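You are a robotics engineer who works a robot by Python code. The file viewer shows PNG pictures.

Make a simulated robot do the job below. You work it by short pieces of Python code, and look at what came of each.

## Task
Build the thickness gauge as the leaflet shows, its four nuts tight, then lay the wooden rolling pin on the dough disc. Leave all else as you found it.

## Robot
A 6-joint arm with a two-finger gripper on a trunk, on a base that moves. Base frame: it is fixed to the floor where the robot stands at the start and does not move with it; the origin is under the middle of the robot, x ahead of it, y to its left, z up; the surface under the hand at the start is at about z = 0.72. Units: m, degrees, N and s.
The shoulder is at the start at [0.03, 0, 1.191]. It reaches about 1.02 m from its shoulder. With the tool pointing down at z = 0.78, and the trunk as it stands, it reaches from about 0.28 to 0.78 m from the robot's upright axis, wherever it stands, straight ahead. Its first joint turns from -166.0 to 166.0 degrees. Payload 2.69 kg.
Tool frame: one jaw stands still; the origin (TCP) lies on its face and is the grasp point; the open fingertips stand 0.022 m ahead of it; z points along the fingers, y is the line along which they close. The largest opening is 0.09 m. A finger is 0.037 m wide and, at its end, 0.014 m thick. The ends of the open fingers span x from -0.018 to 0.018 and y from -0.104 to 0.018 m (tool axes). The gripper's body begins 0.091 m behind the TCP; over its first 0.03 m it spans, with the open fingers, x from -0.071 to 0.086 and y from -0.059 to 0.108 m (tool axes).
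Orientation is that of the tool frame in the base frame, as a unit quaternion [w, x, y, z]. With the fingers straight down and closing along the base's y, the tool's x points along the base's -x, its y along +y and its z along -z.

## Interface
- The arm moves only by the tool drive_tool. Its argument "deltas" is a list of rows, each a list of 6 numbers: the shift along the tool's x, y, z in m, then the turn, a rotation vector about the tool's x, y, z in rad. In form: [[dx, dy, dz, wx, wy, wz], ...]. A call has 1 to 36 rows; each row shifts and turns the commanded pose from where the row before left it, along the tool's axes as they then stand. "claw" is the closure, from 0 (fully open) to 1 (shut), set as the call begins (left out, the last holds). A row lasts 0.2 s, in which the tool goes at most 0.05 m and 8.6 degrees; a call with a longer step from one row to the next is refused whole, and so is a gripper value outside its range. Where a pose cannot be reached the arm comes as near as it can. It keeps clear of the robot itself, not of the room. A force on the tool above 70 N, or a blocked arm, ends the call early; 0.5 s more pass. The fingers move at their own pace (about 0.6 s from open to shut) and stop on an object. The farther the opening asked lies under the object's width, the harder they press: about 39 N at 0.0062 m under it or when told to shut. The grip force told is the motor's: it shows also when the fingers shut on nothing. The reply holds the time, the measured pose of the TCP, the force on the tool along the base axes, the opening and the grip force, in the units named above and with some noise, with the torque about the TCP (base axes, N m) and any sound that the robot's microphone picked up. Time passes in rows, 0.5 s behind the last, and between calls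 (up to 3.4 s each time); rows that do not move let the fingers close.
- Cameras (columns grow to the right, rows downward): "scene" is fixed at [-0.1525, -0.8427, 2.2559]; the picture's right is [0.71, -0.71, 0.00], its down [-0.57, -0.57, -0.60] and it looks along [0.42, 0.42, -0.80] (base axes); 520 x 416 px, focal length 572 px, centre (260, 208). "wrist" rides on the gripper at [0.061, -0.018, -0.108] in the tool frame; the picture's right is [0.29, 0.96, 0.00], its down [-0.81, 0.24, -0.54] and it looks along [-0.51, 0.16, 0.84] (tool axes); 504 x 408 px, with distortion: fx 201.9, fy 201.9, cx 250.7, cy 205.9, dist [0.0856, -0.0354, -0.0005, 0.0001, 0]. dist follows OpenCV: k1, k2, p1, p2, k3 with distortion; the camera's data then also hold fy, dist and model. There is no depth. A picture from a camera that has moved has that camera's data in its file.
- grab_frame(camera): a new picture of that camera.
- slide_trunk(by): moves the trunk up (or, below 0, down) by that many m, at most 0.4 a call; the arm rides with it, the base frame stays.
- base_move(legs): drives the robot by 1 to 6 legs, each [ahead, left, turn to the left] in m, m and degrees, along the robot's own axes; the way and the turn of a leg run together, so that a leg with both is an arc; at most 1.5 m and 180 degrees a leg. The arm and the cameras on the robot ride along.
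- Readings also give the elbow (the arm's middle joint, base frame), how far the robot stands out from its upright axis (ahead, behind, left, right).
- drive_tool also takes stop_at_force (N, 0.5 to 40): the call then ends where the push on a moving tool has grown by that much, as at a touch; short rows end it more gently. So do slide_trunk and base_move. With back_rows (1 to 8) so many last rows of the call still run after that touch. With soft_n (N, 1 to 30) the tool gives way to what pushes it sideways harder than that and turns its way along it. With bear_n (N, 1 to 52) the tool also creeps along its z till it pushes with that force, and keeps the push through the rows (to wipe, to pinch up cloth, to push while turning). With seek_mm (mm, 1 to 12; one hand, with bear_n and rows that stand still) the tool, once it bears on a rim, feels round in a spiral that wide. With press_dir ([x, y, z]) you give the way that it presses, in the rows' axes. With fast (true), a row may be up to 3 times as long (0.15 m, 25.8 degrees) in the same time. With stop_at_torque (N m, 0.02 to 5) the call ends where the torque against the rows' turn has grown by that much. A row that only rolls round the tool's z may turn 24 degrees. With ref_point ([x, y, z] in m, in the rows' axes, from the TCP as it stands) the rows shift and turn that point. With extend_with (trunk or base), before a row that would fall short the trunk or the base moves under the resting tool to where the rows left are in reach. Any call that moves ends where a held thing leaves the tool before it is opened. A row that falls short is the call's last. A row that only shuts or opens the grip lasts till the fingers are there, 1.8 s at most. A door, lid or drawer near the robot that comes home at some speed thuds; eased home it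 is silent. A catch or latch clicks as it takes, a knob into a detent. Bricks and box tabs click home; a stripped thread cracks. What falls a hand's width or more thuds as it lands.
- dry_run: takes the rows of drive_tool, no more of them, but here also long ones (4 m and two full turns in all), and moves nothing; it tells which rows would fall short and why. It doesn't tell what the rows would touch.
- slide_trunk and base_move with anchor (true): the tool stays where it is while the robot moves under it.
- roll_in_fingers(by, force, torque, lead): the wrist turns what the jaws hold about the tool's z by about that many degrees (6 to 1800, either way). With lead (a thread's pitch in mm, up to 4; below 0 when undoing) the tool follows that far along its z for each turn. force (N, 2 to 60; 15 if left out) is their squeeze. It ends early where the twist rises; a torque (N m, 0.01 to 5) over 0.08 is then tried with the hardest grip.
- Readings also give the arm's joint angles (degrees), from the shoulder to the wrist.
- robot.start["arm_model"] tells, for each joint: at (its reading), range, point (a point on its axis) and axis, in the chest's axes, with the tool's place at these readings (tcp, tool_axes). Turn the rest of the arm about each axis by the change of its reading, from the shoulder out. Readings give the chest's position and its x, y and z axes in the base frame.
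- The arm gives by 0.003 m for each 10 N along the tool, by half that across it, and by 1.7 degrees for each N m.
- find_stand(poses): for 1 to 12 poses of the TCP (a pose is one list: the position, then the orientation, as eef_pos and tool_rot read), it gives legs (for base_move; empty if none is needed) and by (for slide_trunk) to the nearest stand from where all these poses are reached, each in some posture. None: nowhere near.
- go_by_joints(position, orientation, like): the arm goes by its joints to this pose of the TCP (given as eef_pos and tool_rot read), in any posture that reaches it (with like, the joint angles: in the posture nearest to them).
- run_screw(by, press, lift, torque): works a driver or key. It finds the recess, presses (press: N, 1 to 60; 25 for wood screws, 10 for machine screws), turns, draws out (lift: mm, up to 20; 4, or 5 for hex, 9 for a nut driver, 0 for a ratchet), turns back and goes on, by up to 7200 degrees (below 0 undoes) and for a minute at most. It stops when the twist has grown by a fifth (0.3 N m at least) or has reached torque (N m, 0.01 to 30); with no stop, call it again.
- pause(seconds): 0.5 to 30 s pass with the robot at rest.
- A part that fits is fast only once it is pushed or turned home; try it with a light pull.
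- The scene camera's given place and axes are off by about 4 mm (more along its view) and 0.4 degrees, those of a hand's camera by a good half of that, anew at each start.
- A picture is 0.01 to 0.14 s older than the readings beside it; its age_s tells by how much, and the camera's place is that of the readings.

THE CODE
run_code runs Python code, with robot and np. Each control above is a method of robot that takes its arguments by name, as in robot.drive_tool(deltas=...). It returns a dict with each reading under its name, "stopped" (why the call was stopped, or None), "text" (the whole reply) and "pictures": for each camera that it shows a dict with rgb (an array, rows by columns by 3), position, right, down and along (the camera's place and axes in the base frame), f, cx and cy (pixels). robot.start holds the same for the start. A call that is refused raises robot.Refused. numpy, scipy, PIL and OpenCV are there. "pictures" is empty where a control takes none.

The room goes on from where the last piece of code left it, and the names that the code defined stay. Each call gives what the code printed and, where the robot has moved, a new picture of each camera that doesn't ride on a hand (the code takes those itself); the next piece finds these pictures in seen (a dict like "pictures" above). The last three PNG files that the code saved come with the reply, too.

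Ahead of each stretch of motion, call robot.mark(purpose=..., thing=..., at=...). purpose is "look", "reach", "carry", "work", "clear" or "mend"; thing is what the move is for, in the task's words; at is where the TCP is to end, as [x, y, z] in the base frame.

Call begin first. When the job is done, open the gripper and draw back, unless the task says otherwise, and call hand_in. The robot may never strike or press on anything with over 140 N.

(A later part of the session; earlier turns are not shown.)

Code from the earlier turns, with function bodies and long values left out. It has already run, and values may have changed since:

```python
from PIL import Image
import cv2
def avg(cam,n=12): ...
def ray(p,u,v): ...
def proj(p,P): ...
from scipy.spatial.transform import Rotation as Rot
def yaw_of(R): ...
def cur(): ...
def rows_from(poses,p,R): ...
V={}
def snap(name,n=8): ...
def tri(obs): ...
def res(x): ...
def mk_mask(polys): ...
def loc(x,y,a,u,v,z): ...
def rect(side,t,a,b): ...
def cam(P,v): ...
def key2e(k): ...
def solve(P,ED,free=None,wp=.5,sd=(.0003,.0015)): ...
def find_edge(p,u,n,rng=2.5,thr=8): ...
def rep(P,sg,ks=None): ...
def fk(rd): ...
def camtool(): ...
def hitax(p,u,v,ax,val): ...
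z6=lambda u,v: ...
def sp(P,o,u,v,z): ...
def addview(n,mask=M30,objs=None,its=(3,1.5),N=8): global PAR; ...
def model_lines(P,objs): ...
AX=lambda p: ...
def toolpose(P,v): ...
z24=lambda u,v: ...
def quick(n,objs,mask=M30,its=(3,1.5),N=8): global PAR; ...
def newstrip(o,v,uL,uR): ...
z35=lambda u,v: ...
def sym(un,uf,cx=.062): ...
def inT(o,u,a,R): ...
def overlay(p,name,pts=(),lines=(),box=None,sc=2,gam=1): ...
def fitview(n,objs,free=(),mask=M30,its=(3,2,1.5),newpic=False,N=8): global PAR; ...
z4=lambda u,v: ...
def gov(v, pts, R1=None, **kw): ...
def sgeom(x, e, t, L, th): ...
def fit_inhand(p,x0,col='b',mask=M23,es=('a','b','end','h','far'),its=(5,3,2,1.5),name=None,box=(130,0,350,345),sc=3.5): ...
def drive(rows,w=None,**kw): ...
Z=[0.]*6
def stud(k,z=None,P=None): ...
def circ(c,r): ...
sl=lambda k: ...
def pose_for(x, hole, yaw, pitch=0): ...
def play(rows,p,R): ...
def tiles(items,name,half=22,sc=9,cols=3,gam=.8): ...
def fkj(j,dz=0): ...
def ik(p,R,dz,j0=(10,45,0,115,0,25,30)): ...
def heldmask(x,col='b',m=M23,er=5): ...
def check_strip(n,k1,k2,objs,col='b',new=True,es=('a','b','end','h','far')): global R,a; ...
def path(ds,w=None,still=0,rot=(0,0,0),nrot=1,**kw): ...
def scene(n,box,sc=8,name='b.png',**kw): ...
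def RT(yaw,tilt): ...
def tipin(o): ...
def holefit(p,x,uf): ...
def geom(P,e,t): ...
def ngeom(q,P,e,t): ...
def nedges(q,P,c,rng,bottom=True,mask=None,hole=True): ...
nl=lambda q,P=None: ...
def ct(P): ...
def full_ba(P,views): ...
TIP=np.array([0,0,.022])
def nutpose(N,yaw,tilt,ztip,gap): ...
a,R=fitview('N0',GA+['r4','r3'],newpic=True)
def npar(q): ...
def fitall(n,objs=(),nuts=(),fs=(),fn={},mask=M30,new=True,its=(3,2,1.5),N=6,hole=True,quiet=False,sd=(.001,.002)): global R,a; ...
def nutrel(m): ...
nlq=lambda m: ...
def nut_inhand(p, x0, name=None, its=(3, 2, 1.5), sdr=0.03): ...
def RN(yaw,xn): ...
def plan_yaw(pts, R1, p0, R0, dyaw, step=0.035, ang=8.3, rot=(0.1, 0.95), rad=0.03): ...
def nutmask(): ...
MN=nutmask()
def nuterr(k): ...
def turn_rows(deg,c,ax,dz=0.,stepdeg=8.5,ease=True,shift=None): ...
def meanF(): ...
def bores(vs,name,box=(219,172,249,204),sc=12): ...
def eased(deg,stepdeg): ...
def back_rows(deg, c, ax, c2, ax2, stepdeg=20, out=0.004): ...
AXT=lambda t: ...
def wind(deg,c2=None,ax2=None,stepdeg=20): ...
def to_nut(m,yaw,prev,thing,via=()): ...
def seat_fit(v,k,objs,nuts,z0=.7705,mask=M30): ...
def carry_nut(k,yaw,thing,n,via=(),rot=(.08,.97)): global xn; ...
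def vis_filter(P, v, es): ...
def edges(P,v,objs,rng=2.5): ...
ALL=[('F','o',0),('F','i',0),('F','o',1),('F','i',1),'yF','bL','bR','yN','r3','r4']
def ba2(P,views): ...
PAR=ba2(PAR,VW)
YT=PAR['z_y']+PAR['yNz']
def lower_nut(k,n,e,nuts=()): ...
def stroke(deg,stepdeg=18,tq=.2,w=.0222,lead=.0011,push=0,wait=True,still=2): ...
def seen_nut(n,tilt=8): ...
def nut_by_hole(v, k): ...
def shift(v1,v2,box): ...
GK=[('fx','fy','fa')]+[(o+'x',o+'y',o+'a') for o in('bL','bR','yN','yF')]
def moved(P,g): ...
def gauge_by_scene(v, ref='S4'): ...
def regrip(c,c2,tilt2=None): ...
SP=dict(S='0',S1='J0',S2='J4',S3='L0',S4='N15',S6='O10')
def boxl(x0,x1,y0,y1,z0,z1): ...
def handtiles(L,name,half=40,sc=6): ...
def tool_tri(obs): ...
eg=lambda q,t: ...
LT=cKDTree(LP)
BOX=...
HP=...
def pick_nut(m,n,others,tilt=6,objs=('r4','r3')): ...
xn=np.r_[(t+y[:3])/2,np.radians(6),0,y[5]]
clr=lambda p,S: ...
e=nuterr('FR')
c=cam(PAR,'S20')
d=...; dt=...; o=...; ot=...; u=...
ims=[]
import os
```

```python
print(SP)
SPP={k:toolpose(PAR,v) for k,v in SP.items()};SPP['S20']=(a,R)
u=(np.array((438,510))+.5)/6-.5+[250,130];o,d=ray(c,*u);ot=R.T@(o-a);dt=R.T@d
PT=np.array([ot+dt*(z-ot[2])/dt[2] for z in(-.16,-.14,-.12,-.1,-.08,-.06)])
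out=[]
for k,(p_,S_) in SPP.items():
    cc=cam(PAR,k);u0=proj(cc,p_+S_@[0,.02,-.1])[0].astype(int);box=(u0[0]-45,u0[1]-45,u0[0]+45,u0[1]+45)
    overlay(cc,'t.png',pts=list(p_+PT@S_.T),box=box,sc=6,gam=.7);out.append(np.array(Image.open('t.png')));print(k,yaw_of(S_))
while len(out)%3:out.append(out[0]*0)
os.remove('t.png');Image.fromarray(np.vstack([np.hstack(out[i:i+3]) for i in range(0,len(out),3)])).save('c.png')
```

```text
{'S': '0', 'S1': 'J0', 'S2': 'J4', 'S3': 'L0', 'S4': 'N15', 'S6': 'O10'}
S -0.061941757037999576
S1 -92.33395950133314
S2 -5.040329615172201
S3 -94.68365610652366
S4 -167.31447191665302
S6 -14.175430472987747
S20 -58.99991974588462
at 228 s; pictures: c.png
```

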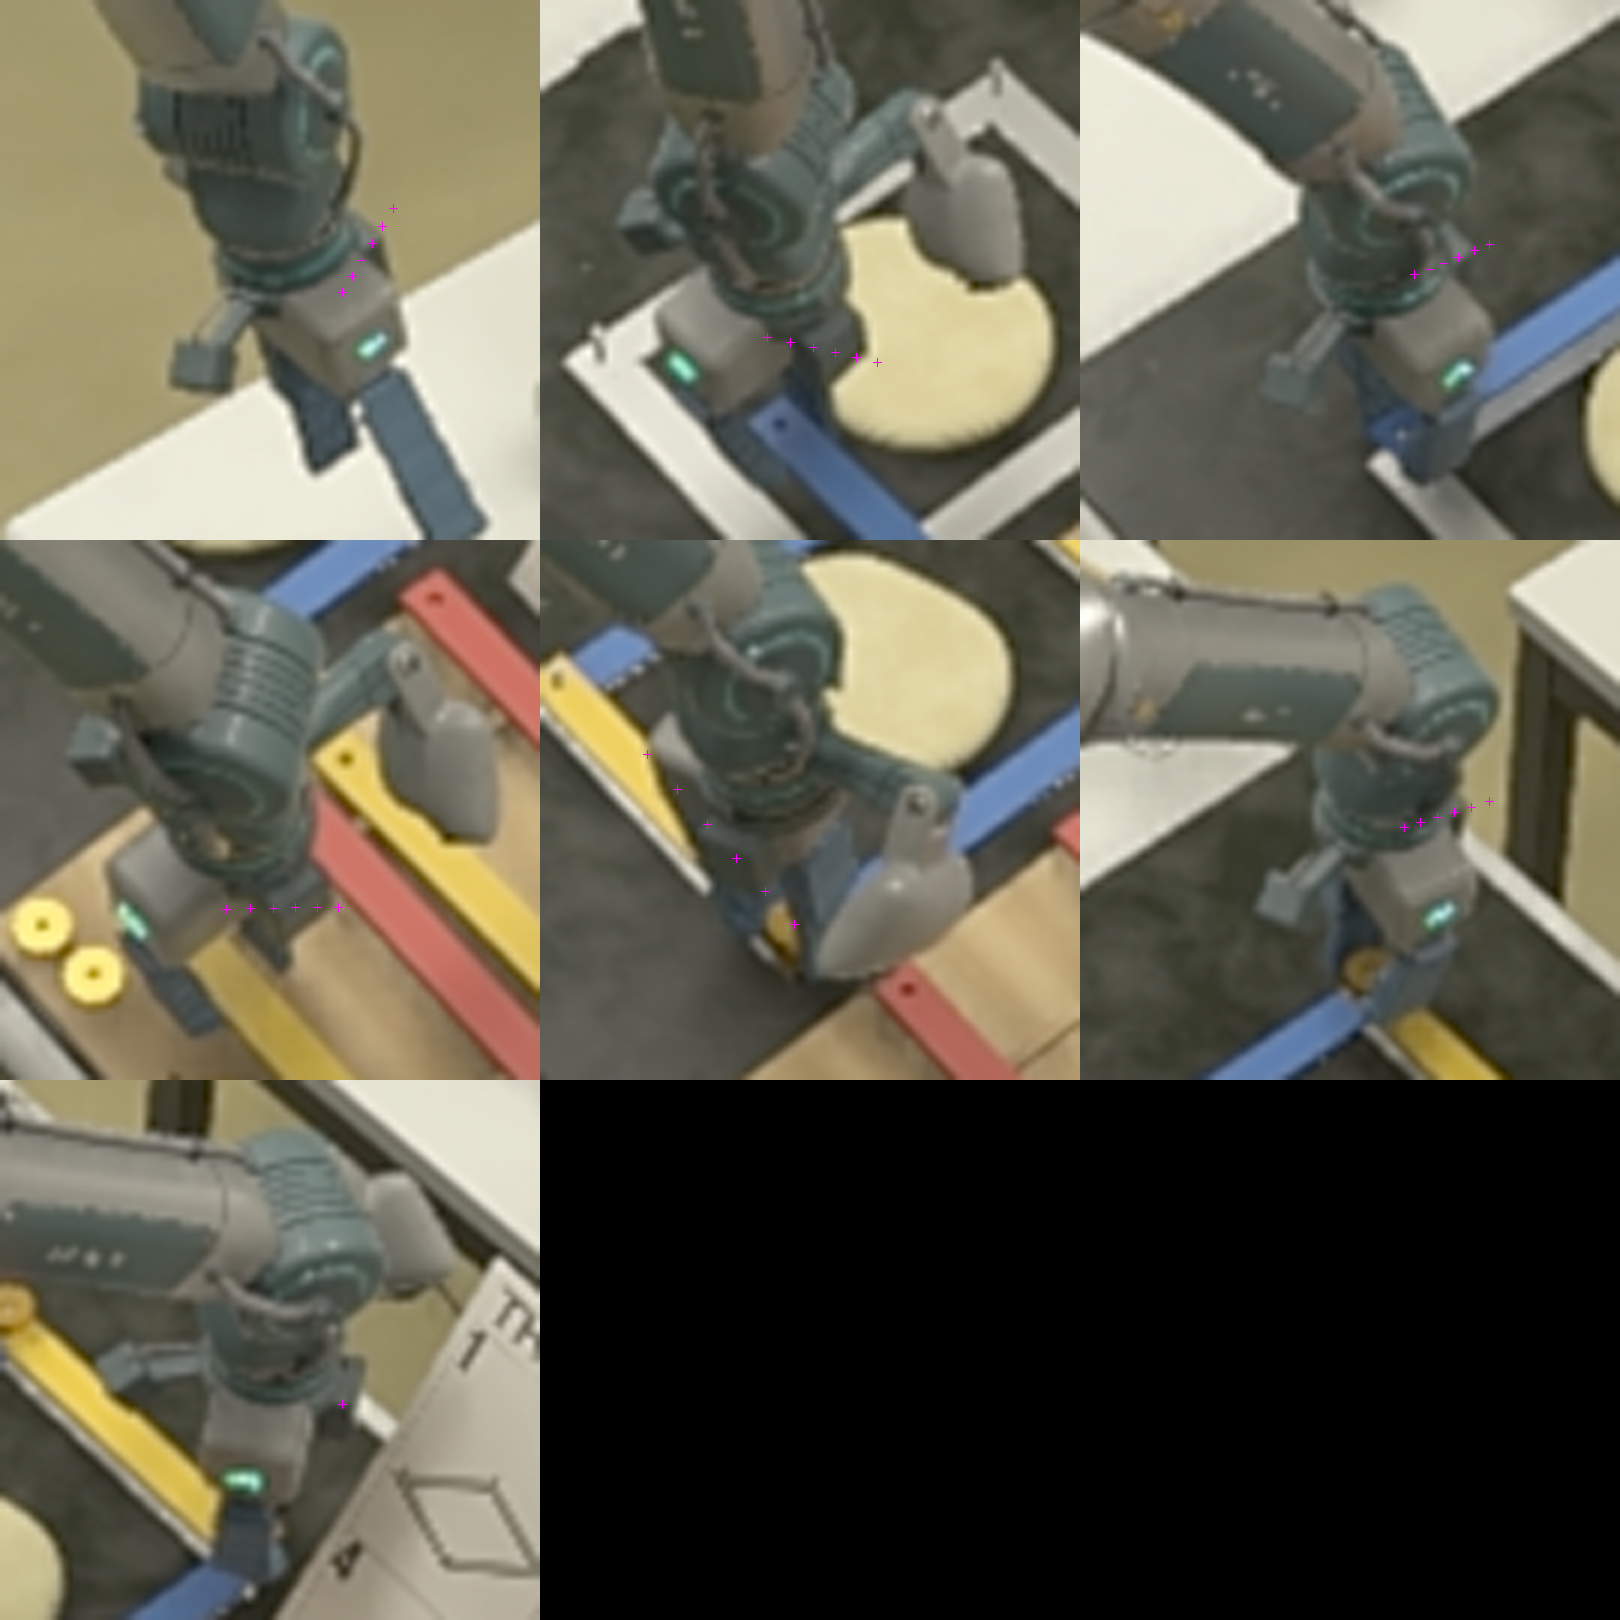

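```python
import itertools
def boxlines(b):
    C=np.array(list(itertools.product(b[0:2],b[2:4],b[4:6])));return [C[[i,j]] for i in range(8) for j in range(i) if bin(i^j).count('1')==1]
def showbox(b):
    out=[]
    for k,(p_,S_) in SPP.items():
        cc=cam(PAR,k);u0=proj(cc,p_+S_@[-.025,.0,-.105])[0].astype(int);box=(u0[0]-20,u0[1]-20,u0[0]+20,u0[1]+20)
        for ls in([],[p_+l@S_.T for l in boxlines(b)]):
            overlay(cc,'t.png',lines=ls,box=box,sc=10,gam=.6);out.append(np.array(Image.open('t.png')))
    while len(out)%4:out.append(out[0]*0)
    os.remove('t.png');Image.fromarray(np.vstack([np.hstack(out[i:i+4]) for i in range(0,len(out),4)])).save('c.png')
showbox((-.043,-.018,-.012,.016,-.092,-.12))
```

```text
at 228 s; pictures: c.png
```

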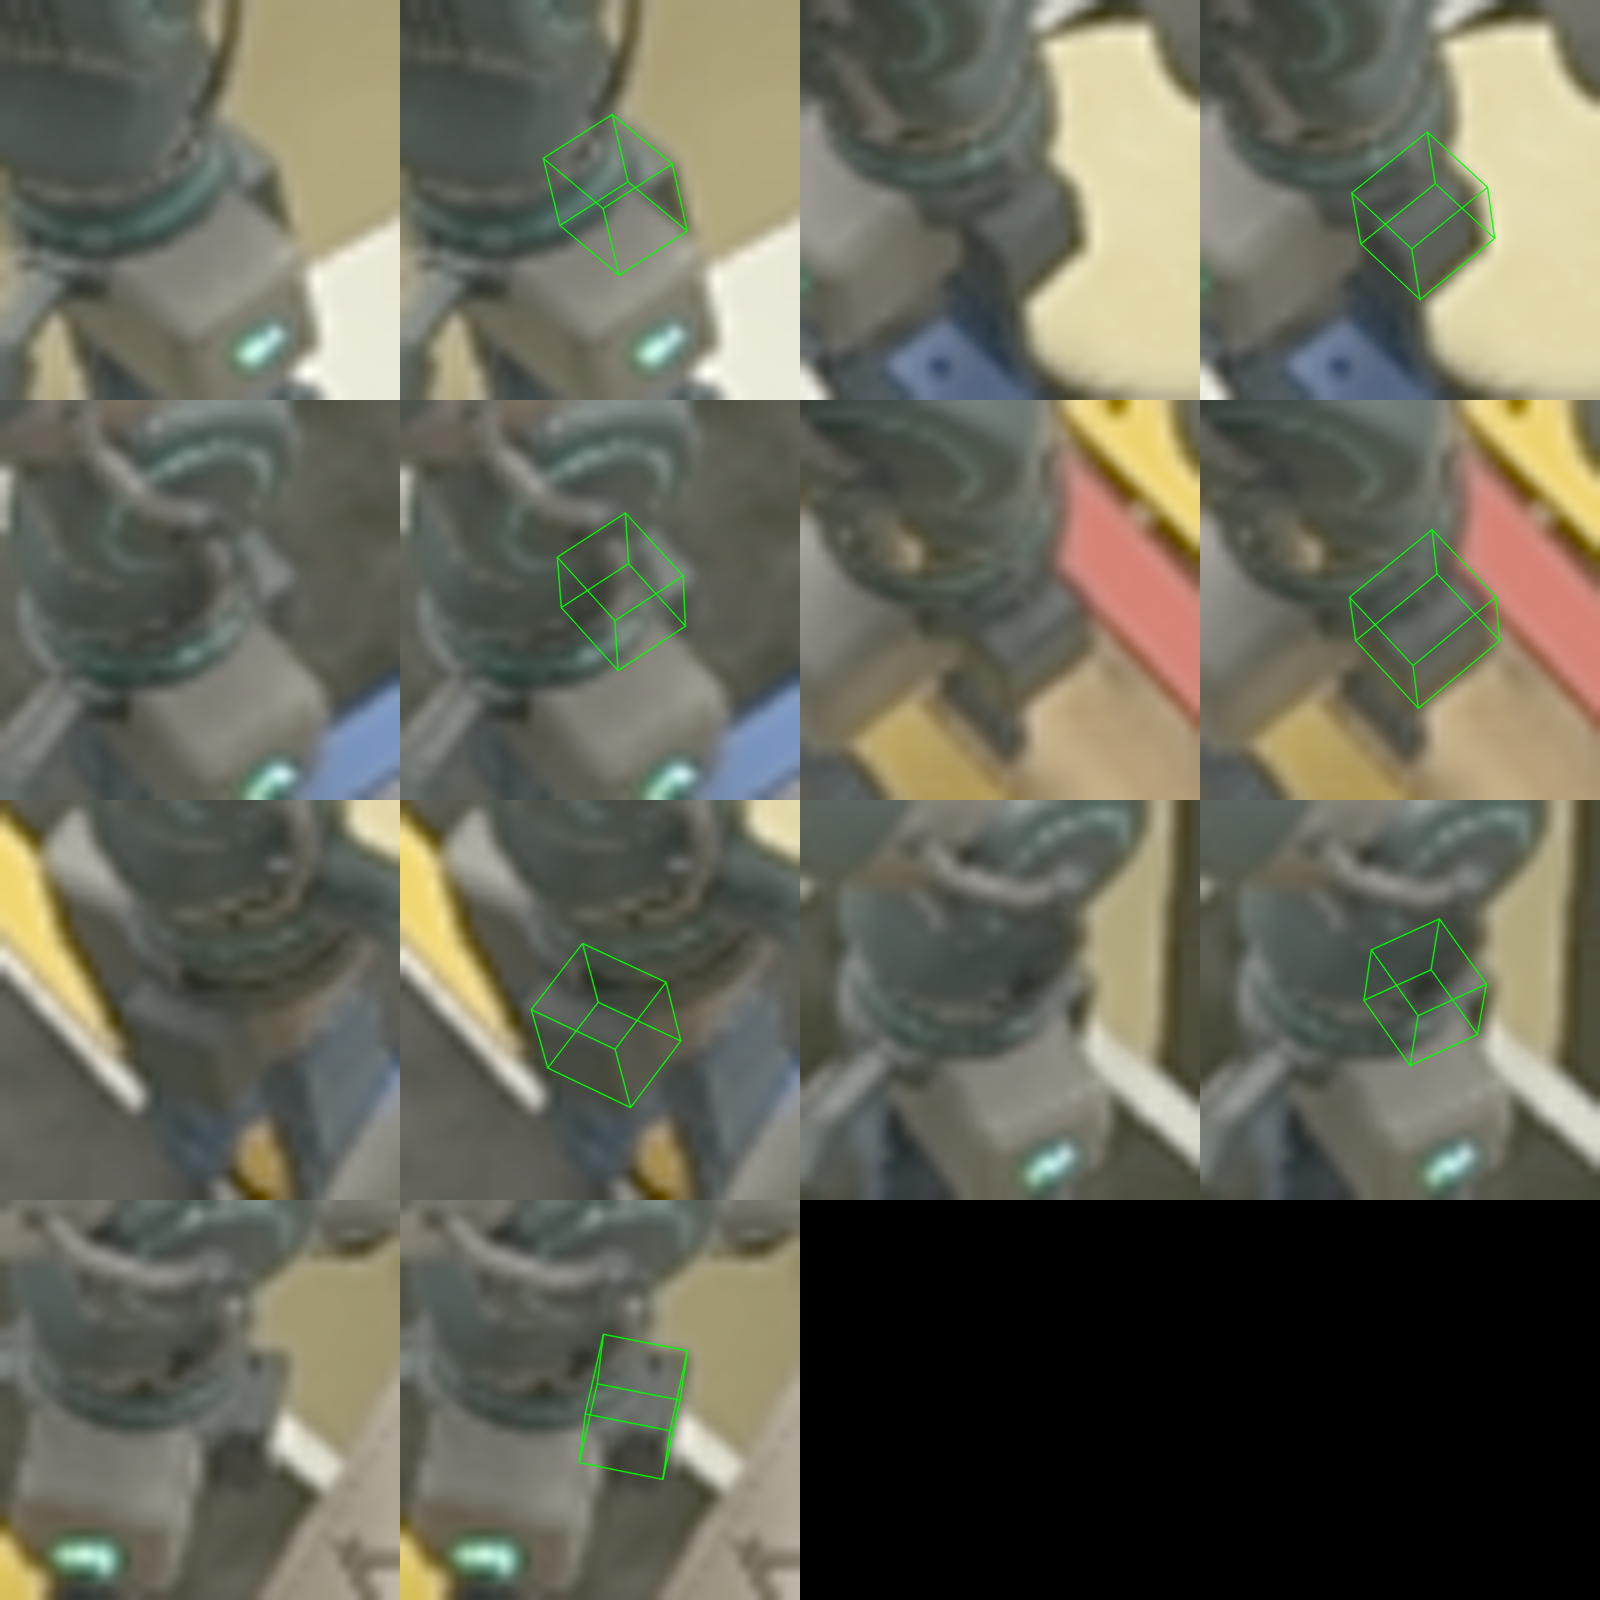

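```python
b=(-.043,-.018,-.012,.016,-.092,-.12)
HP=np.vstack([HP,np.array(list(itertools.product(np.linspace(b[0],b[1],6),np.linspace(b[2],b[3],7),np.linspace(b[4],b[5],7))))]);HAND=HP
def clr2(p,S):
    d=LT.query(p+HP@S.T)[0];i=d.argmin();return d[i],HP[i]
for yaw in range(60,-121,-10):
    s_='%5d'%yaw
    for tilt,cz in((0,.0050),(3,.0055),(6,.006),(7.5,.0073)):
        S_=RT(yaw,tilt);d,h=clr2(stud('FR',.772)-S_@[0,-.0126,cz],S_);d2,_=clr2(stud('FR',.772)-S_@[0,-.0156,cz],S_);s_+=' | %4.1f %4.1f %s'%(d*1e3,d2*1e3,(h*1e3).round().astype(int))
    print(s_)
```

```text
60 |  6.1  8.4 [  58  -36 -103] |  1.3  3.6 [  58  -36 -103] |  0.5  0.8 [  58  -31 -103] |  0.8  0.2 [  58  -36 -120]
   50 | 15.5 17.7 [  58  -36 -103] | 10.9 13.2 [  58  -36 -103] |  6.2  8.6 [  58  -36 -103] |  4.3  6.6 [  58  -36 -103]
   40 | 13.7 15.8 [  21  -60 -121] |  8.7 10.6 [  21  -60 -138] |  5.5  6.0 [  21  -60 -138] |  6.8  5.6 [  21  -60 -138]
   30 | 10.9 13.3 [  21  -60 -113] |  5.6  8.1 [  21  -60 -121] |  1.7  2.2 [  21  -60 -130] |  0.9  1.5 [  21  -60 -138]
   20 |  9.3 11.6 [ 19 -62 -90] |  4.6  7.3 [  21  -60 -105] |  0.6  2.4 [  21  -60 -105] |  0.4  0.5 [  14  -60 -121]
   10 |  8.6 11.5 [ 19 -62 -78] |  3.9  6.7 [ 19 -62 -90] |  1.2  2.5 [  14  -60 -105] |  0.7  1.0 [  -7  -60 -138]
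    0 | 10.1 13.1 [ 19 -62 -67] |  6.3  9.2 [ 19 -62 -78] |  1.7  4.4 [ 13 -62 -90] |  0.6  1.5 [   0  -60 -105]
  -10 | 11.8 14.8 [ -6 -62 -90] |  6.1  9.0 [ -21  -60 -130] |  1.1  2.0 [ -21  -60 -130] |  0.7  0.7 [  -7  -60 -105]
  -20 | 10.2 13.1 [-19 -62 -90] |  4.8  7.5 [ -21  -60 -113] |  0.8  2.0 [ -21  -60 -105] |  0.8  0.7 [-13 -62 -90]
  -30 |  8.5 11.3 [-19 -62 -90] |  4.0  6.7 [-19 -62 -90] |  1.3  2.3 [-21 -60 -88] |  1.4  1.4 [-13 -62 -78]
  -40 |  9.6 12.2 [-19 -62 -67] |  6.5  8.7 [-19 -62 -67] |  3.6  5.8 [-19 -62 -67] |  2.3  4.5 [-19 -62 -67]
  -50 | 12.4 14.5 [-19 -62 -55] | 10.1 12.2 [-19 -62 -55] |  7.8 10.1 [-19 -62 -55] |  6.7  8.9 [-19 -62 -55]
  -60 | 16.5 18.3 [-19 -62 -43] | 15.0 16.8 [-19 -62 -43] | 13.6 15.4 [-19 -62 -43] | 12.9 14.6 [-19 -62 -43]
  -70 | 22.0 23.4 [-19 -62 -32] | 20.4 21.7 [ -43  -12 -120] | 17.8 19.0 [ -43  -12 -111] | 16.6 17.8 [ -43  -12 -106]
  -80 | 20.4 21.3 [ -43  -12 -115] | 18.7 19.5 [ -43  -12 -106] | 17.3 18.0 [ -43  -12 -101] | 16.6 17.3 [-43 -12 -97]
  -90 | 18.8 19.1 [-43 -12 -97] | 18.2 18.5 [-43 -12 -92] | 17.9 17.9 [-43 -12 -92] | 18.0 18.0 [-43  -7 -92]
 -100 | 17.3 17.3 [ -43   11 -120] | 17.3 17.3 [ -43   16 -120] | 17.1 17.5 [ -50   72 -160] | 12.6 14.4 [ -50   72 -160]
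 -110 | 13.0 12.5 [ -43   16 -120] | 14.4 13.7 [ -43   16 -106] |  6.4  8.8 [ -50   72 -160] |  1.4  3.3 [ -50   72 -160]
 -120 | 10.6  9.5 [ -43   16 -111] |  5.4  7.8 [ -50   72 -160] |  1.1  1.1 [ -50   78 -160] |  0.8  0.7 [ -50   78 -152]
at 228 s; pictures: none, as the robot has not moved
```

```python
path([[-e[0]*.8,-e[1]*.8,-.0012]],stop_at_force=6)
fitall('P4',ALL,mask=MN);e=nuterr('FR')
if np.hypot(*e[:2])<.0015:e=lower_nut('FR','P5',e)
```

```text
t 228.8 pos [0.6739, -0.239, 0.7927] yaw -59.04 zax [0.0912 0.0516] F [-0.6, 0.8, 0.0] T [0.01, 0.02, 0.02] w 0.026 22.2 stop None
    ["joints allow a turn about the tool's z of: [130.0, -200.0]"]
P4 207 res 0.17 tool [ 0.6751 -0.2378  0.7914] yaw -59.04 [0.0827 0.0498] minus reading [ 1.2  1.2 -1.3]
nut mouth - stud tip (mm) [0.06 0.12 1.33] lean [-0.4  -0.23]
t 230.9 pos [0.6757, -0.2389, 0.7829] yaw -59.04 zax [0.0895 0.0526] F [1.5, 2.0, 1.1] T [-0.02, 0.04, 0.01] w 0.026 21.4 stop None
    ['mean force: [0.89, 1.94, 1.08]', "joints allow a turn about the tool's z of: [130.0, -200.0]"]
P5 203 res 0.12 tool [ 0.6752 -0.2372  0.7825] yaw -59.01 [0.0824 0.0463] minus reading [-0.5  1.7 -0.4]
nut mouth - stud tip (mm) [ 0.11  0.63 -7.47] lean [-0.41 -0.43]
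nut in hand [ -1.22 -12.65   7.63] [ 5.39 -0.06  2.05] res 0.16 46
at 231 s; pictures: scene, a.png
```

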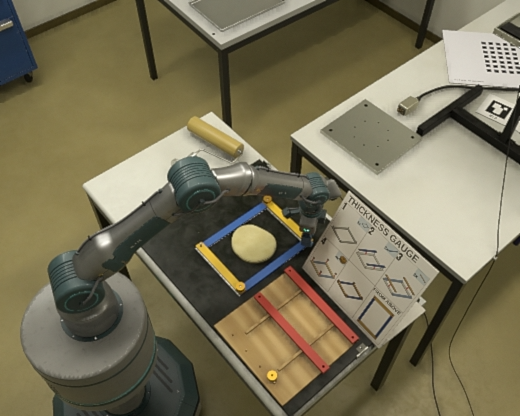

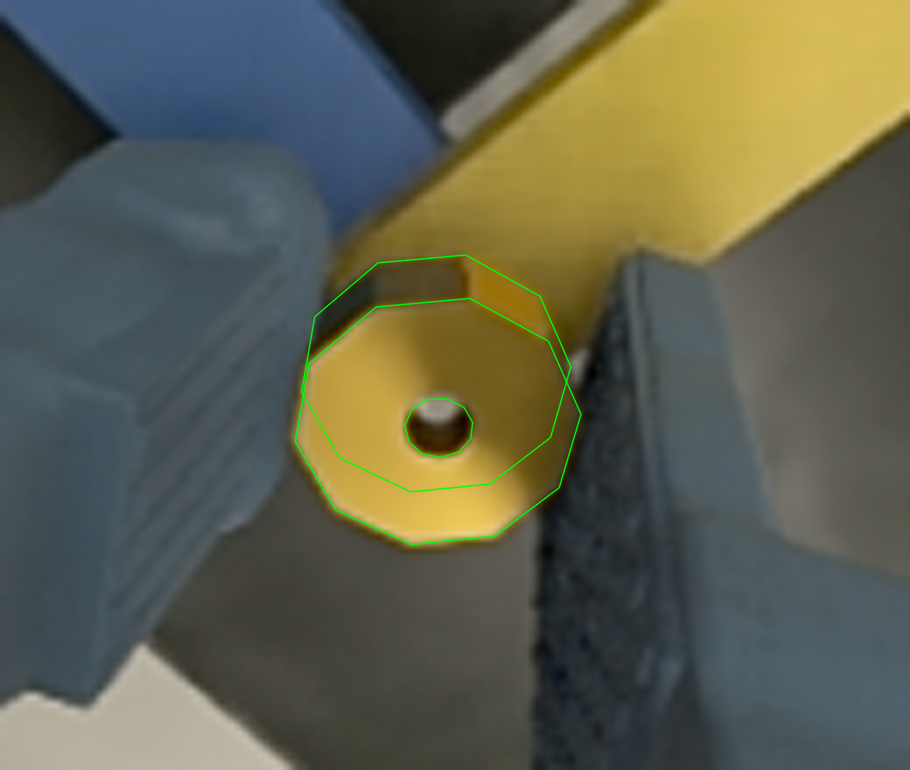

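```python
robot.mark(purpose='work',thing='third nut',at=[0.677,-0.246,0.779])
ST=dict(c=xn[:3].copy(),ax=R.T@[0,0,-1.],turned=0)
stroke(44,8,push=.0011,wait=False)
fitall('P6',ALL,mask=MN);e=nuterr('FR');nut_inhand(V['P6'],xn,'a.png',its=(1.5,1));nut_by_hole('P6','FR');print(clr2(a,R))
scene('S21',(250,130,400,290),6,'b.png')
```

```text
t 232.8 pos [0.6761, -0.2468, 0.7828] yaw -102.92 zax [ 0.1017 -0.0186] F [4.2, -1.2, 2.2] T [0.0, 0.02, 0.01] w 0.026 21.9 stop None
    ['mean force: [3.83, -0.08, 3.02]', "joints allow a turn about the tool's z of: [90.0, -250.0]"]
   turned 44, in all 44 [21.4, 49.8, 0.0, 75.2, 1.6, 49.1, 80.6]
P6 131 res 0.32 tool [ 0.6779 -0.2466  0.7781] yaw -103.24 [ 0.0771 -0.057 ] minus reading [ 1.8  0.2 -4.7]
nut mouth - stud tip (mm) [  0.24  -0.47 -11.73] lean [-1.42 -1.9 ]
nut in hand [ -1.33 -12.62   7.89] [ 6.28 -1.13  0.51] res 0.12 40
   nut top in tool [ -0.9 -12.7   7.6] z 0.7695 tip over yellow 0.6 mm
(np.float64(0.02018780130572283), array([-0.05 ,  0.072, -0.16 ]))
at 233 s; pictures: scene, a.png, b.png
```

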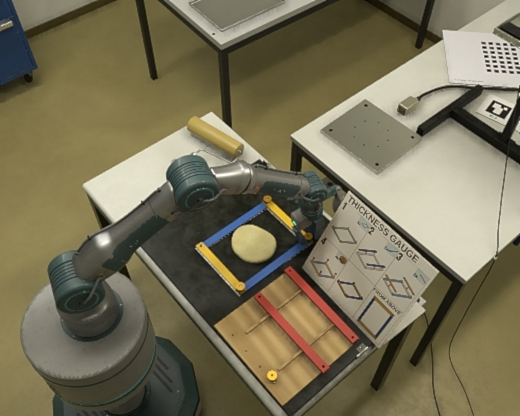

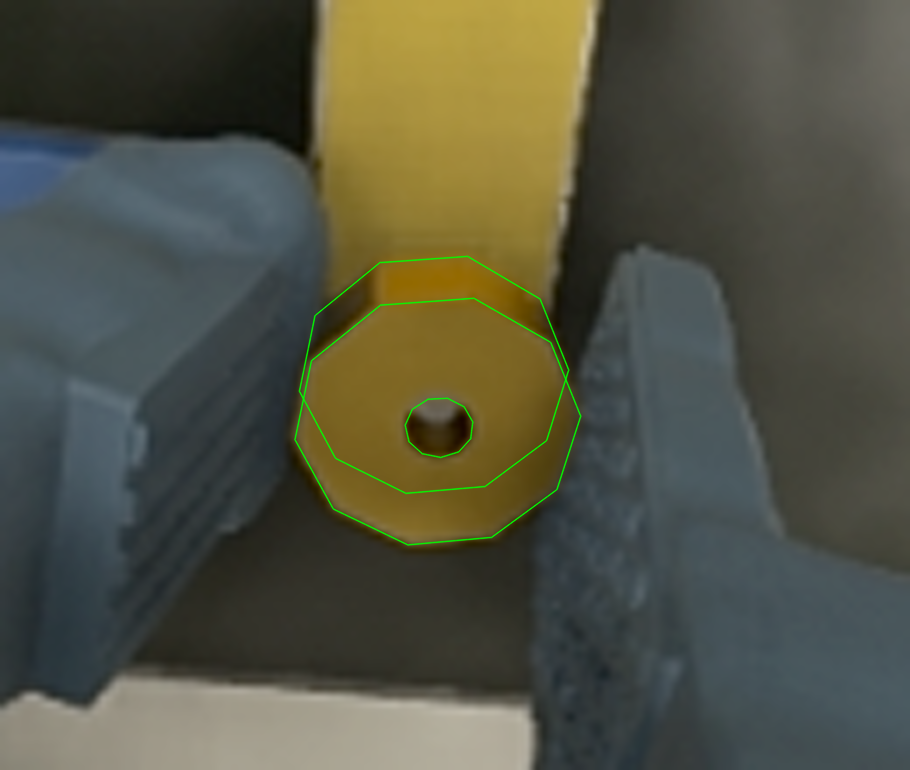

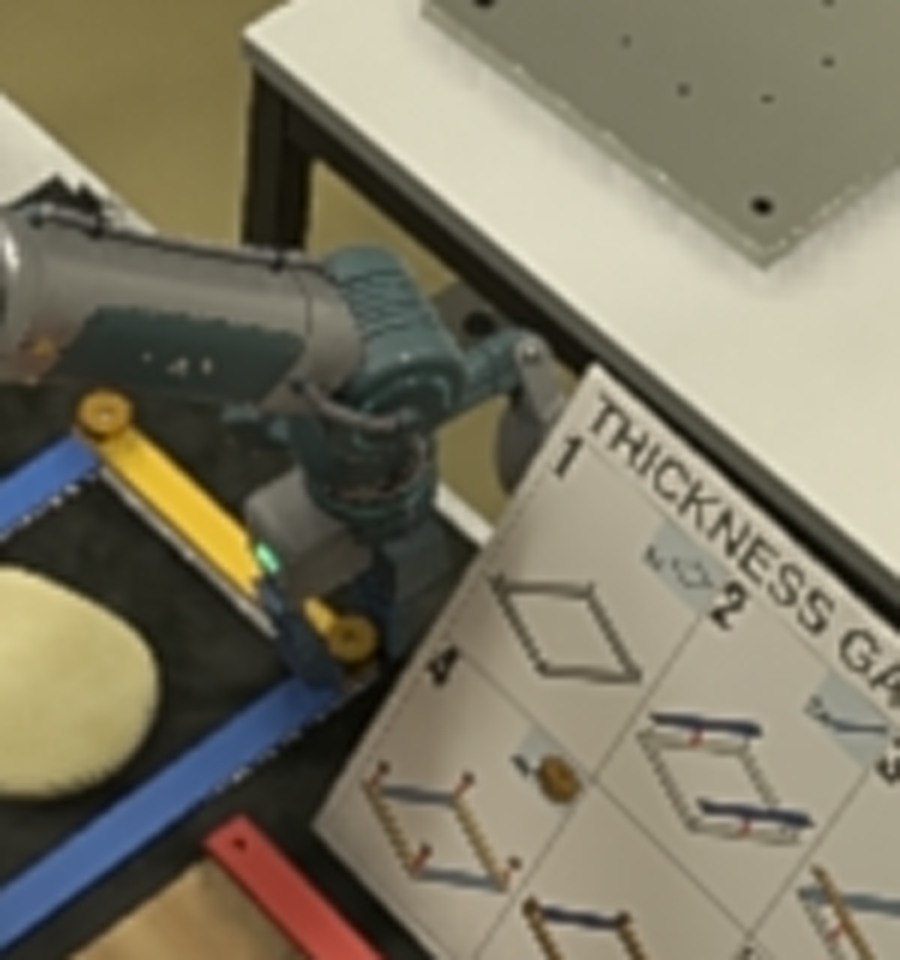

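```python
def back_rows(deg,c,ax,c2,ax2,stepdeg=20,out=.004,span=(0,1)):
    rv=np.cross(ax2,ax);u=eased(deg,stepdeg);poses=[]
    for i,f in enumerate(u):
        g=np.clip((f-span[0])/(span[1]-span[0]),0,1)
        S=Rot.from_rotvec(-ax*np.radians(deg*f)).as_matrix()@Rot.from_rotvec(rv*g).as_matrix();an=ax+(ax2-ax)*g;side=np.cross(an,[1,0,0])
        cc=c+(c2-c)*f-side*(out if i<len(u)-1 else 0);poses.append((c-S@cc,S))
    return rows_from(poses,np.zeros(3),np.eye(3))
def wind(deg,c2=None,ax2=None,stepdeg=20,span=(0,1),dry=False,clmin=.005,**kw):
    p_,Rr=cur();c=ST['c']+Rr.T@(meanF()*[.00012,.00012,.0002]);c2=ST['c'] if c2 is None else np.array(c2);ax2=ST['ax'] if ax2 is None else ax2
    rows=[Z]+back_rows(deg,c,ST['ax'],c2,ax2,stepdeg,span=span);ps_=play(np.array(rows),p_,Rr);cl=[clr(*q) for q in ps_]
    dr=robot.dry_run(deltas=[list(map(float,r)) for r in rows])['text'];assert'every row'in dr,dr
    if dry:
        for (p,S),k in zip(ps_,cl):print('%.0f'%yaw_of(S),p.round(4),S[:2,2].round(3),'cl %.1f tip %.1f'%(k*1e3,((p+S@TIP)[2]-YT)*1e3))
        return
    assert min(cl)>clmin,cl
    r=drive(rows,w=.034,**kw,**({'fast':True} if stepdeg>8.6 else{}));ST['c'],ST['ax']=c2,ax2;assert not r['stopped'] and'out of reach'not in r['text']
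print(ST,cur()[1].T@[0,0,-1.],AXT(6))
ST['c']=np.array([-.001,-.0127,.0072])
wind(135,[-.0005,-.0131,.0054],AXT(0),stepdeg=16,span=(0,.35),dry=True)
```

```text
{'c': array([-0.001 , -0.0127,  0.0064]), 'ax': array([ 0.0028, -0.0945,  0.9955]), 'turned': np.float64(43.8806890832258)} [-0.0046 -0.1033  0.9946] [ 0.     -0.1045  0.9945]
-103 [ 0.6761 -0.2468  0.7828] [ 0.102 -0.019] cl 11.7 tip 5.3
-95 [ 0.6804 -0.2457  0.7826] [ 0.089 -0.005] cl 18.9 tip 5.1
-80 [ 0.6803 -0.2416  0.7821] [0.059 0.012] cl 20.0 tip 4.6
-65 [ 0.6792 -0.2376  0.7817] [0.028 0.013] cl 21.4 tip 4.1
-50 [ 0.677  -0.234   0.7813] [0.01  0.005] cl 15.4 tip 3.7
-35 [ 0.6738 -0.2311  0.7811] [0.01  0.005] cl 12.2 tip 3.5
-20 [ 0.6699 -0.2292  0.7809] [0.01  0.005] cl 12.6 tip 3.3
-5 [ 0.6657 -0.2283  0.7808] [0.01  0.005] cl 15.3 tip 3.2
10 [ 0.6613 -0.2285  0.7806] [0.01  0.005] cl 12.0 tip 3.0
25 [ 0.6571 -0.2298  0.7804] [0.01  0.005] cl 12.3 tip 2.8
32 [ 0.6573 -0.2343  0.7803] [0.01  0.005] cl 10.6 tip 2.7
at 233 s; pictures: scene
```

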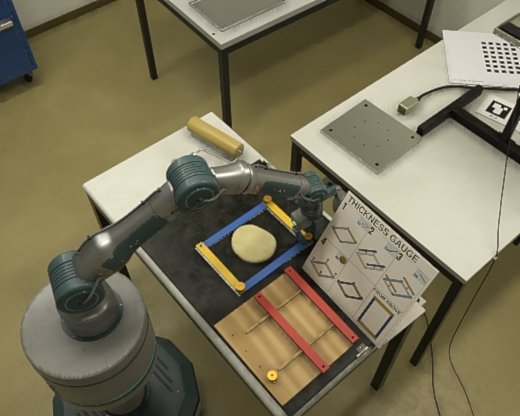

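```python
ST['ax']=np.array([-.002,-.1,.995]);ST['ax']/=np.linalg.norm(ST['ax'])
wind(135,[-.0005,-.0131,.0054],AXT(0),stepdeg=16,span=(0,.35))
fitall('P7',ALL,mask=MN);N=nut_by_hole('P7','FR');print(R.T@(stud('FR',.774)-a),clr(a,R))
overlay(cam(PAR,'P7'),'a.png',pts=[stud('FR',.774)],box=(140,110,320,260),sc=5,gam=.8)
scene('S22',(250,130,400,290),6,'b.png')
```

```text
t 236.3 pos [0.6581, -0.2349, 0.7794] yaw 32.27 zax [0.0019 0.0006] F [0.6, 0.7, 1.8] T [-0.04, 0.02, 0.0] w 0.0342 0.0 stop None
    ["joints allow a turn about the tool's z of: [220.0, -120.0]"]
P7 149 res 0.15 tool [ 0.6583 -0.2333  0.7797] yaw 32.33 [ 0.0001 -0.0031] minus reading [0.2 1.6 0.3]
   nut top in tool [  0.5 -14.    3.3] z 0.7764 tip over yellow 2.0 mm
[ 0.0005 -0.0136  0.0057] 0.0128032636213172
at 236 s; pictures: scene, a.png, b.png
```

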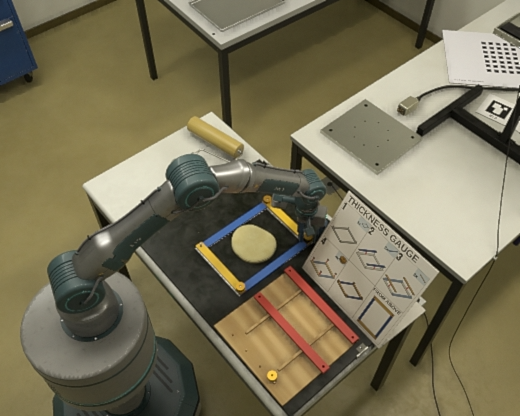

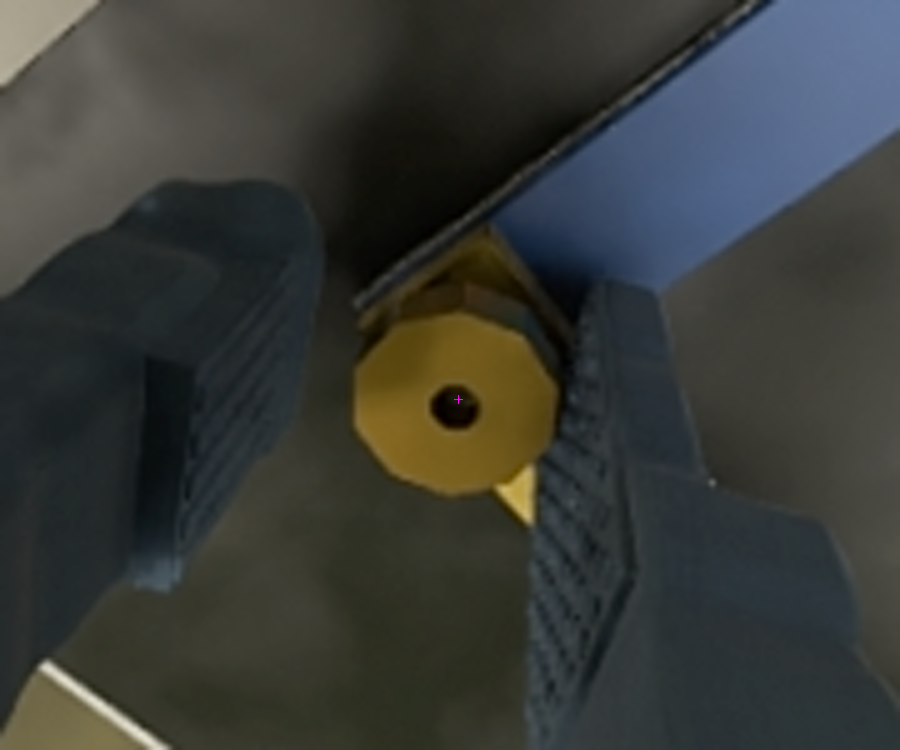

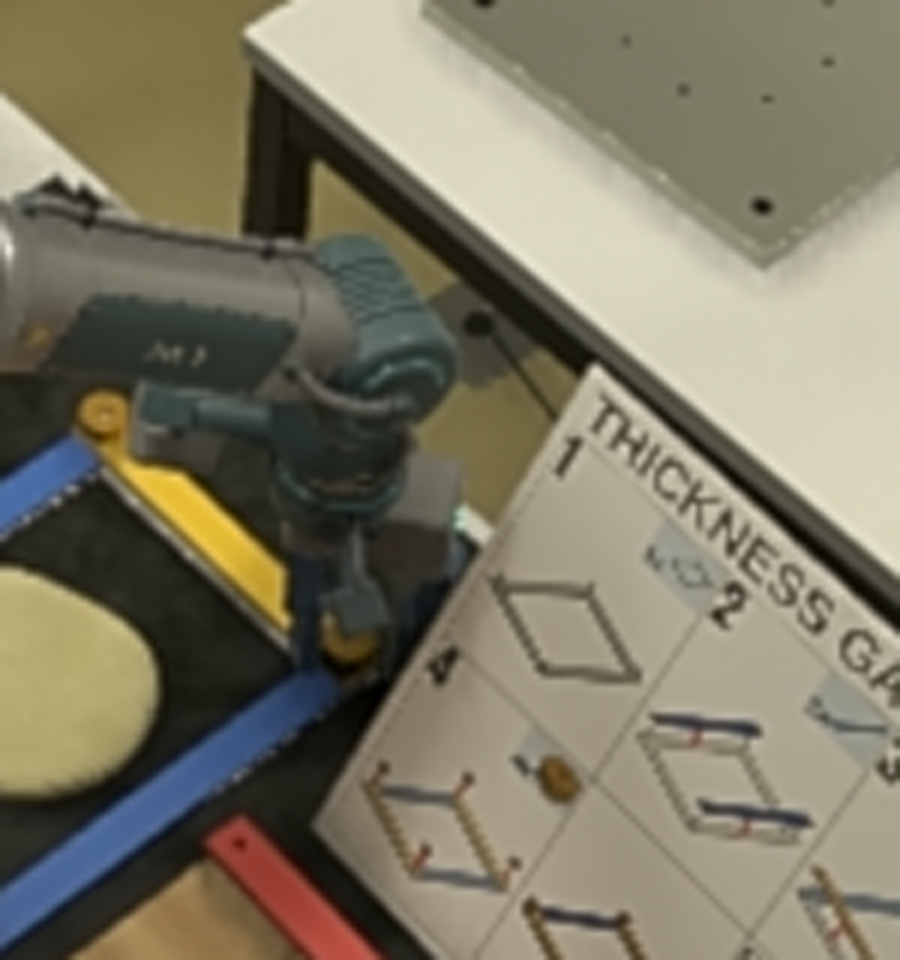

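```python
def look(n,k='FR'):
    fitall(n,ALL,mask=MN);N=nut_by_hole(n,k);print('   stud in tool',((R.T@(stud(k,.774)-a))*1e3).round(1))
    overlay(cam(PAR,n),'a.png',pts=[stud(k,.774)],box=(140,110,320,260),sc=5,gam=.8)
def windz(deg,zt,cy=-.0131,cx=-.0005,**kw):
    dz=cur()[0][2]-meanF()[2]*.0000-zt;wind(deg,[cx,cy,ST['c'][2]-dz],**kw)
ST['c']=np.array([0,-.0131,.005])
r=stroke(135,stepdeg=16,push=.0003)
snap('P8');overlay(V['P8'],'b.png',box=(140,110,320,260),sc=5,gam=.8)
if not r['stopped'] and np.linalg.norm(meanF()[:2])<6:
    windz(135,.7792,cx=0,stepdeg=18);look('P9')
```

```text
t 239.6 pos [0.6788, -0.2477, 0.779] yaw -102.91 zax [0.0022 0.0069] F [-1.5, 2.3, 2.1] T [-0.01, 0.0, -0.08] w 0.026 22.6 stop None
    ['mean force: [-0.71, 1.55, 2.1]', "joints allow a turn about the tool's z of: [90.0, -250.0]"]
   turned 135, in all 179 [21.1, 53.7, 0.0, 67.7, 0.4, 58.5, 81.7]
t 242.4 pos [0.6581, -0.2333, 0.7788] yaw 32.16 zax [0.0008 0.0044] F [-0.7, 1.1, -0.6] T [0.02, 0.04, 0.02] w 0.034 0.1 stop None
    ["joints allow a turn about the tool's z of: [220.0, -120.0]"]
P9 152 res 0.12 tool [ 0.6598 -0.2328  0.7797] yaw 32.38 [-0.0023 -0.004 ] minus reading [1.7 0.5 0.9]
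   nut top in tool [  2.1 -13.5   3.5] z 0.7763 tip over yellow 2.1 mm
   stud in tool [  2.1 -13.2   5.8]
at 242 s; pictures: scene, b.png, a.png
```

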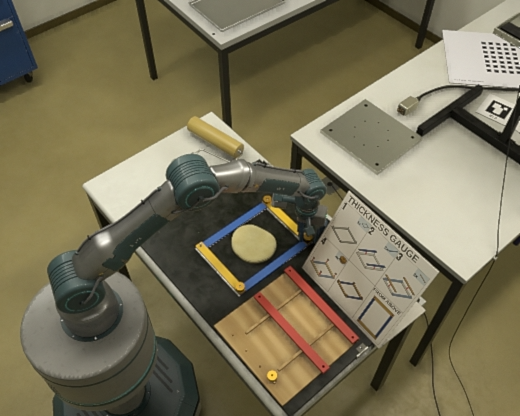

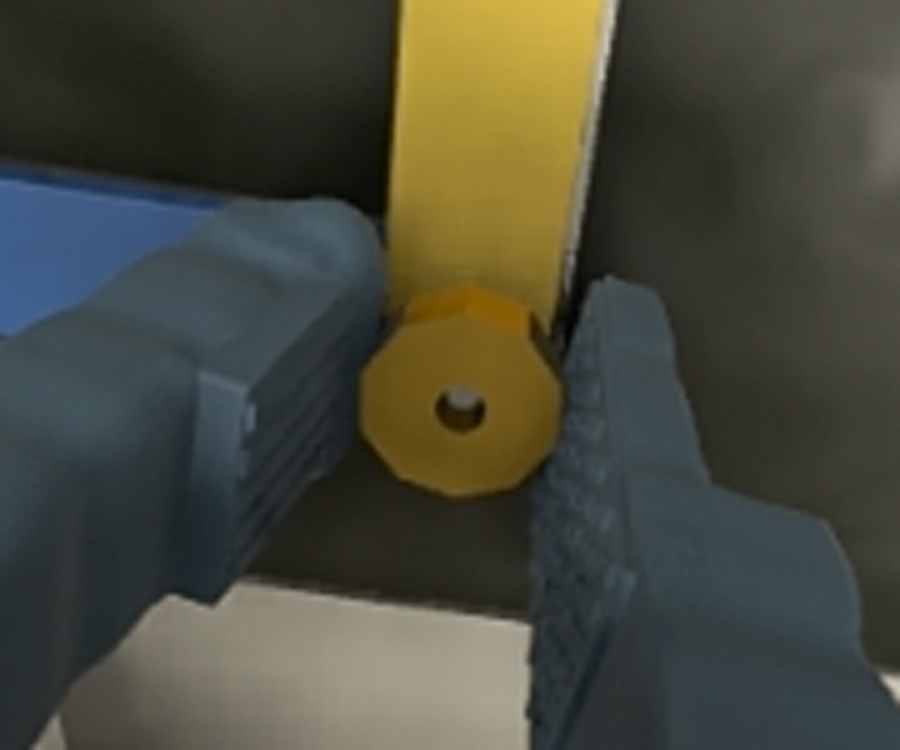

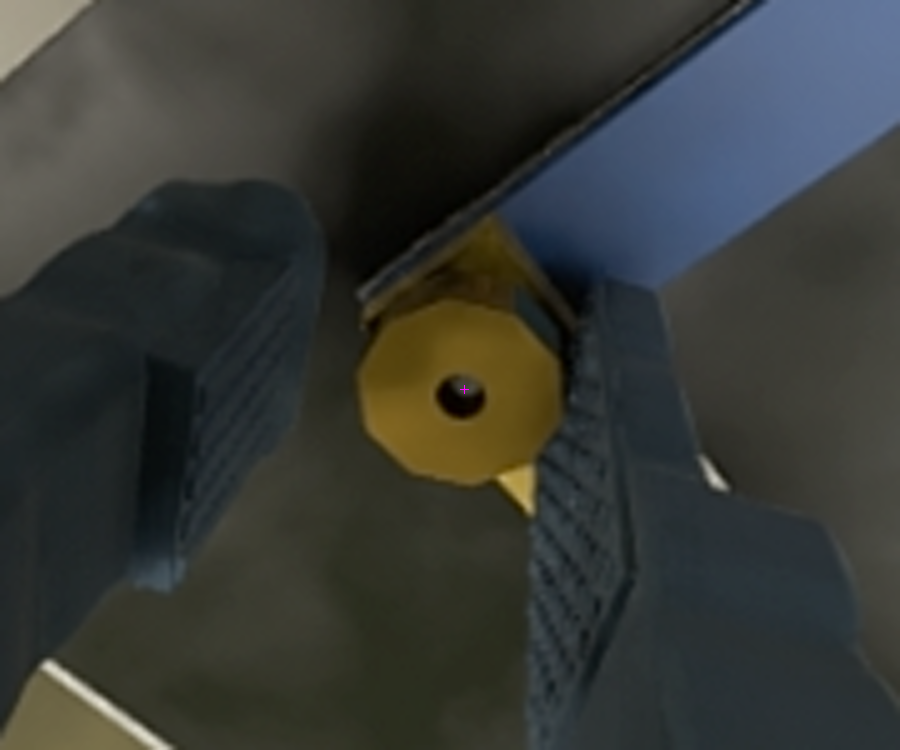

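```python
def cyc(n,k='FR',zt=.7786):
    s_=R.T@(stud(k,.774)-a);ST['c']=np.array([s_[0]*.85,-.0130,.005])
    r=stroke(135,stepdeg=18)
    if r['stopped'] or np.linalg.norm(meanF()[:2])>6.5 or r['gripper_width']<.0238:return False
    windz(135,zt,cx=-.0008,stepdeg=20);look(n,k);return True
for n in('P10','P11'):
    if not cyc(n):break
```

```text
t 245.4 pos [0.6764, -0.2498, 0.7788] yaw -103.40 zax [0.0035 0.0053] F [4.6, 3.3, 0.1] T [0.0, 0.0, -0.08] w 0.0255 22.2 stop None
    ['mean force: [4.74, 2.28, 0.92]', "joints allow a turn about the tool's z of: [90.0, -250.0]"]
   turned 136, in all 315 [21.4, 53.5, 0.0, 68.2, 0.5, 58.1, 81.8]
t 248.2 pos [0.655, -0.2342, 0.7795] yaw 32.41 zax [-0.0006  0.0019] F [-2.1, 5.5, 2.8] T [0.03, 0.03, -0.01] w 0.0337 0.0 stop None
    ["joints allow a turn about the tool's z of: [220.0, -120.0]"]
P10 149 res 0.13 tool [ 0.6545 -0.2329  0.7794] yaw 32.19 [-0.0013 -0.002 ] minus reading [-0.5  1.3 -0.1]
   nut top in tool [ -2.3 -13.3   9.7] z 0.7698 tip over yellow 1.8 mm
   stud in tool [ -2.6 -16.    5.5]
t 251.8 pos [0.6758, -0.2459, 0.7792] yaw -102.75 zax [-0.0044 -0.0009] F [-7.9, -2.1, 2.3] T [0.01, 0.05, 0.05] w 0.0257 22.6 stop None
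    ['mean force: [-7.76, -2.69, 3.56]', "joints allow a turn about the tool's z of: [90.0, -250.0]"]
   turned 135, in all 450 [20.7, 53.7, 0.0, 68.0, -0.3, 58.5, 82.1]
at 252 s; pictures: scene, a.png
```

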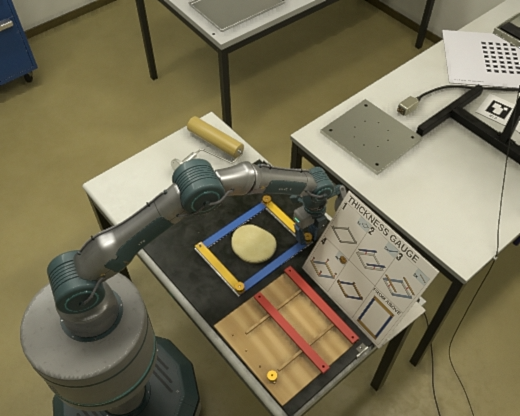

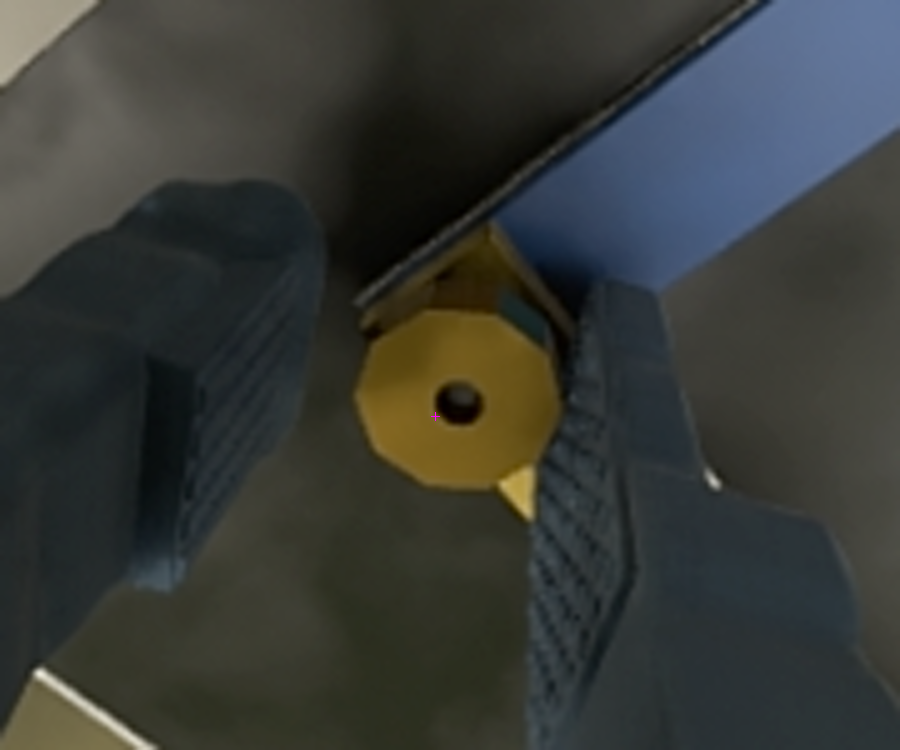

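```python
print([stud(k,YT) for k in('FR','NL')])
sv={k:PAR[k] for ks in GK for k in ks}
for v in('S21','S22'):gauge_by_scene(v)
V['S23']=avg('scene',10);gauge_by_scene('S23');print([stud(k,YT) for k in('FR','NL')])
snap('P11');overlay(V['P11'],'a.png',box=(140,110,320,260),sc=5,gam=.8)
overlay(cam(PAR,'S23'),'b.png',box=(185,185,325,305),sc=7)
def holeu(v):
    p=V[v];g=p['f32'][165:210,215:255];m=((g[...,0]-g[...,2])<.45*np.median(g[...,0]-g[...,2])).astype(np.uint8)
    n,lab,st,ce=cv2.connectedComponentsWithStats(m);i=1+np.argmin([np.hypot(*(c-[20,22]))+abs(s[4]-65)*.2 for c,s in zip(ce[1:],st[1:])]);return ce[i]+[215,165]
def nut_at(v,cz):
    o,d=ray(ct(PAR),*holeu(v));return o+d*(cz-o[2])/d[2]
for v,tn in(('P7',44),('P8',179),('P9',179),('P10',315),('P11',450)):
    cz=.7793-(.7745-.0011*tn/360);N=nut_at(v,cz);print(v,holeu(v).round(2),(N*1e3).round(1),(V[v]['tcp']+V[v]['R']@N).round(4))
```

```text
[array([ 0.6652, -0.2451,  0.7556]), array([ 0.4114, -0.0254,  0.7556])]
gauge shift [-1.2  -1.45] mm -0.46 deg 116 0.08
gauge shift [-1.2  -1.36] mm -0.38 deg 114 0.07
gauge shift [-2.88  0.02] mm -0.13 deg 116 0.07
[array([ 0.6634, -0.2438,  0.7556]), array([ 0.4093, -0.0245,  0.7556])]
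P7 [230.38 191.1 ] [ -0.4 -13.9   4.9] [ 0.6659 -0.2464  0.7745]
P8 [231.83 190.98] [ -0.3 -13.    5.3] [ 0.6661 -0.2451  0.7736]
P9 [231.68 189.02] [  1.1 -13.4   5.3] [ 0.6643 -0.2452  0.7734]
P10 [231.19 190.43] [ -0.2 -13.5   5.8] [ 0.6624 -0.2454  0.7737]
P11 [231.83 190.69] [ -0.5 -13.    6.2] [ 0.663  -0.2436  0.7731]
at 252 s; pictures: a.png, b.png
```

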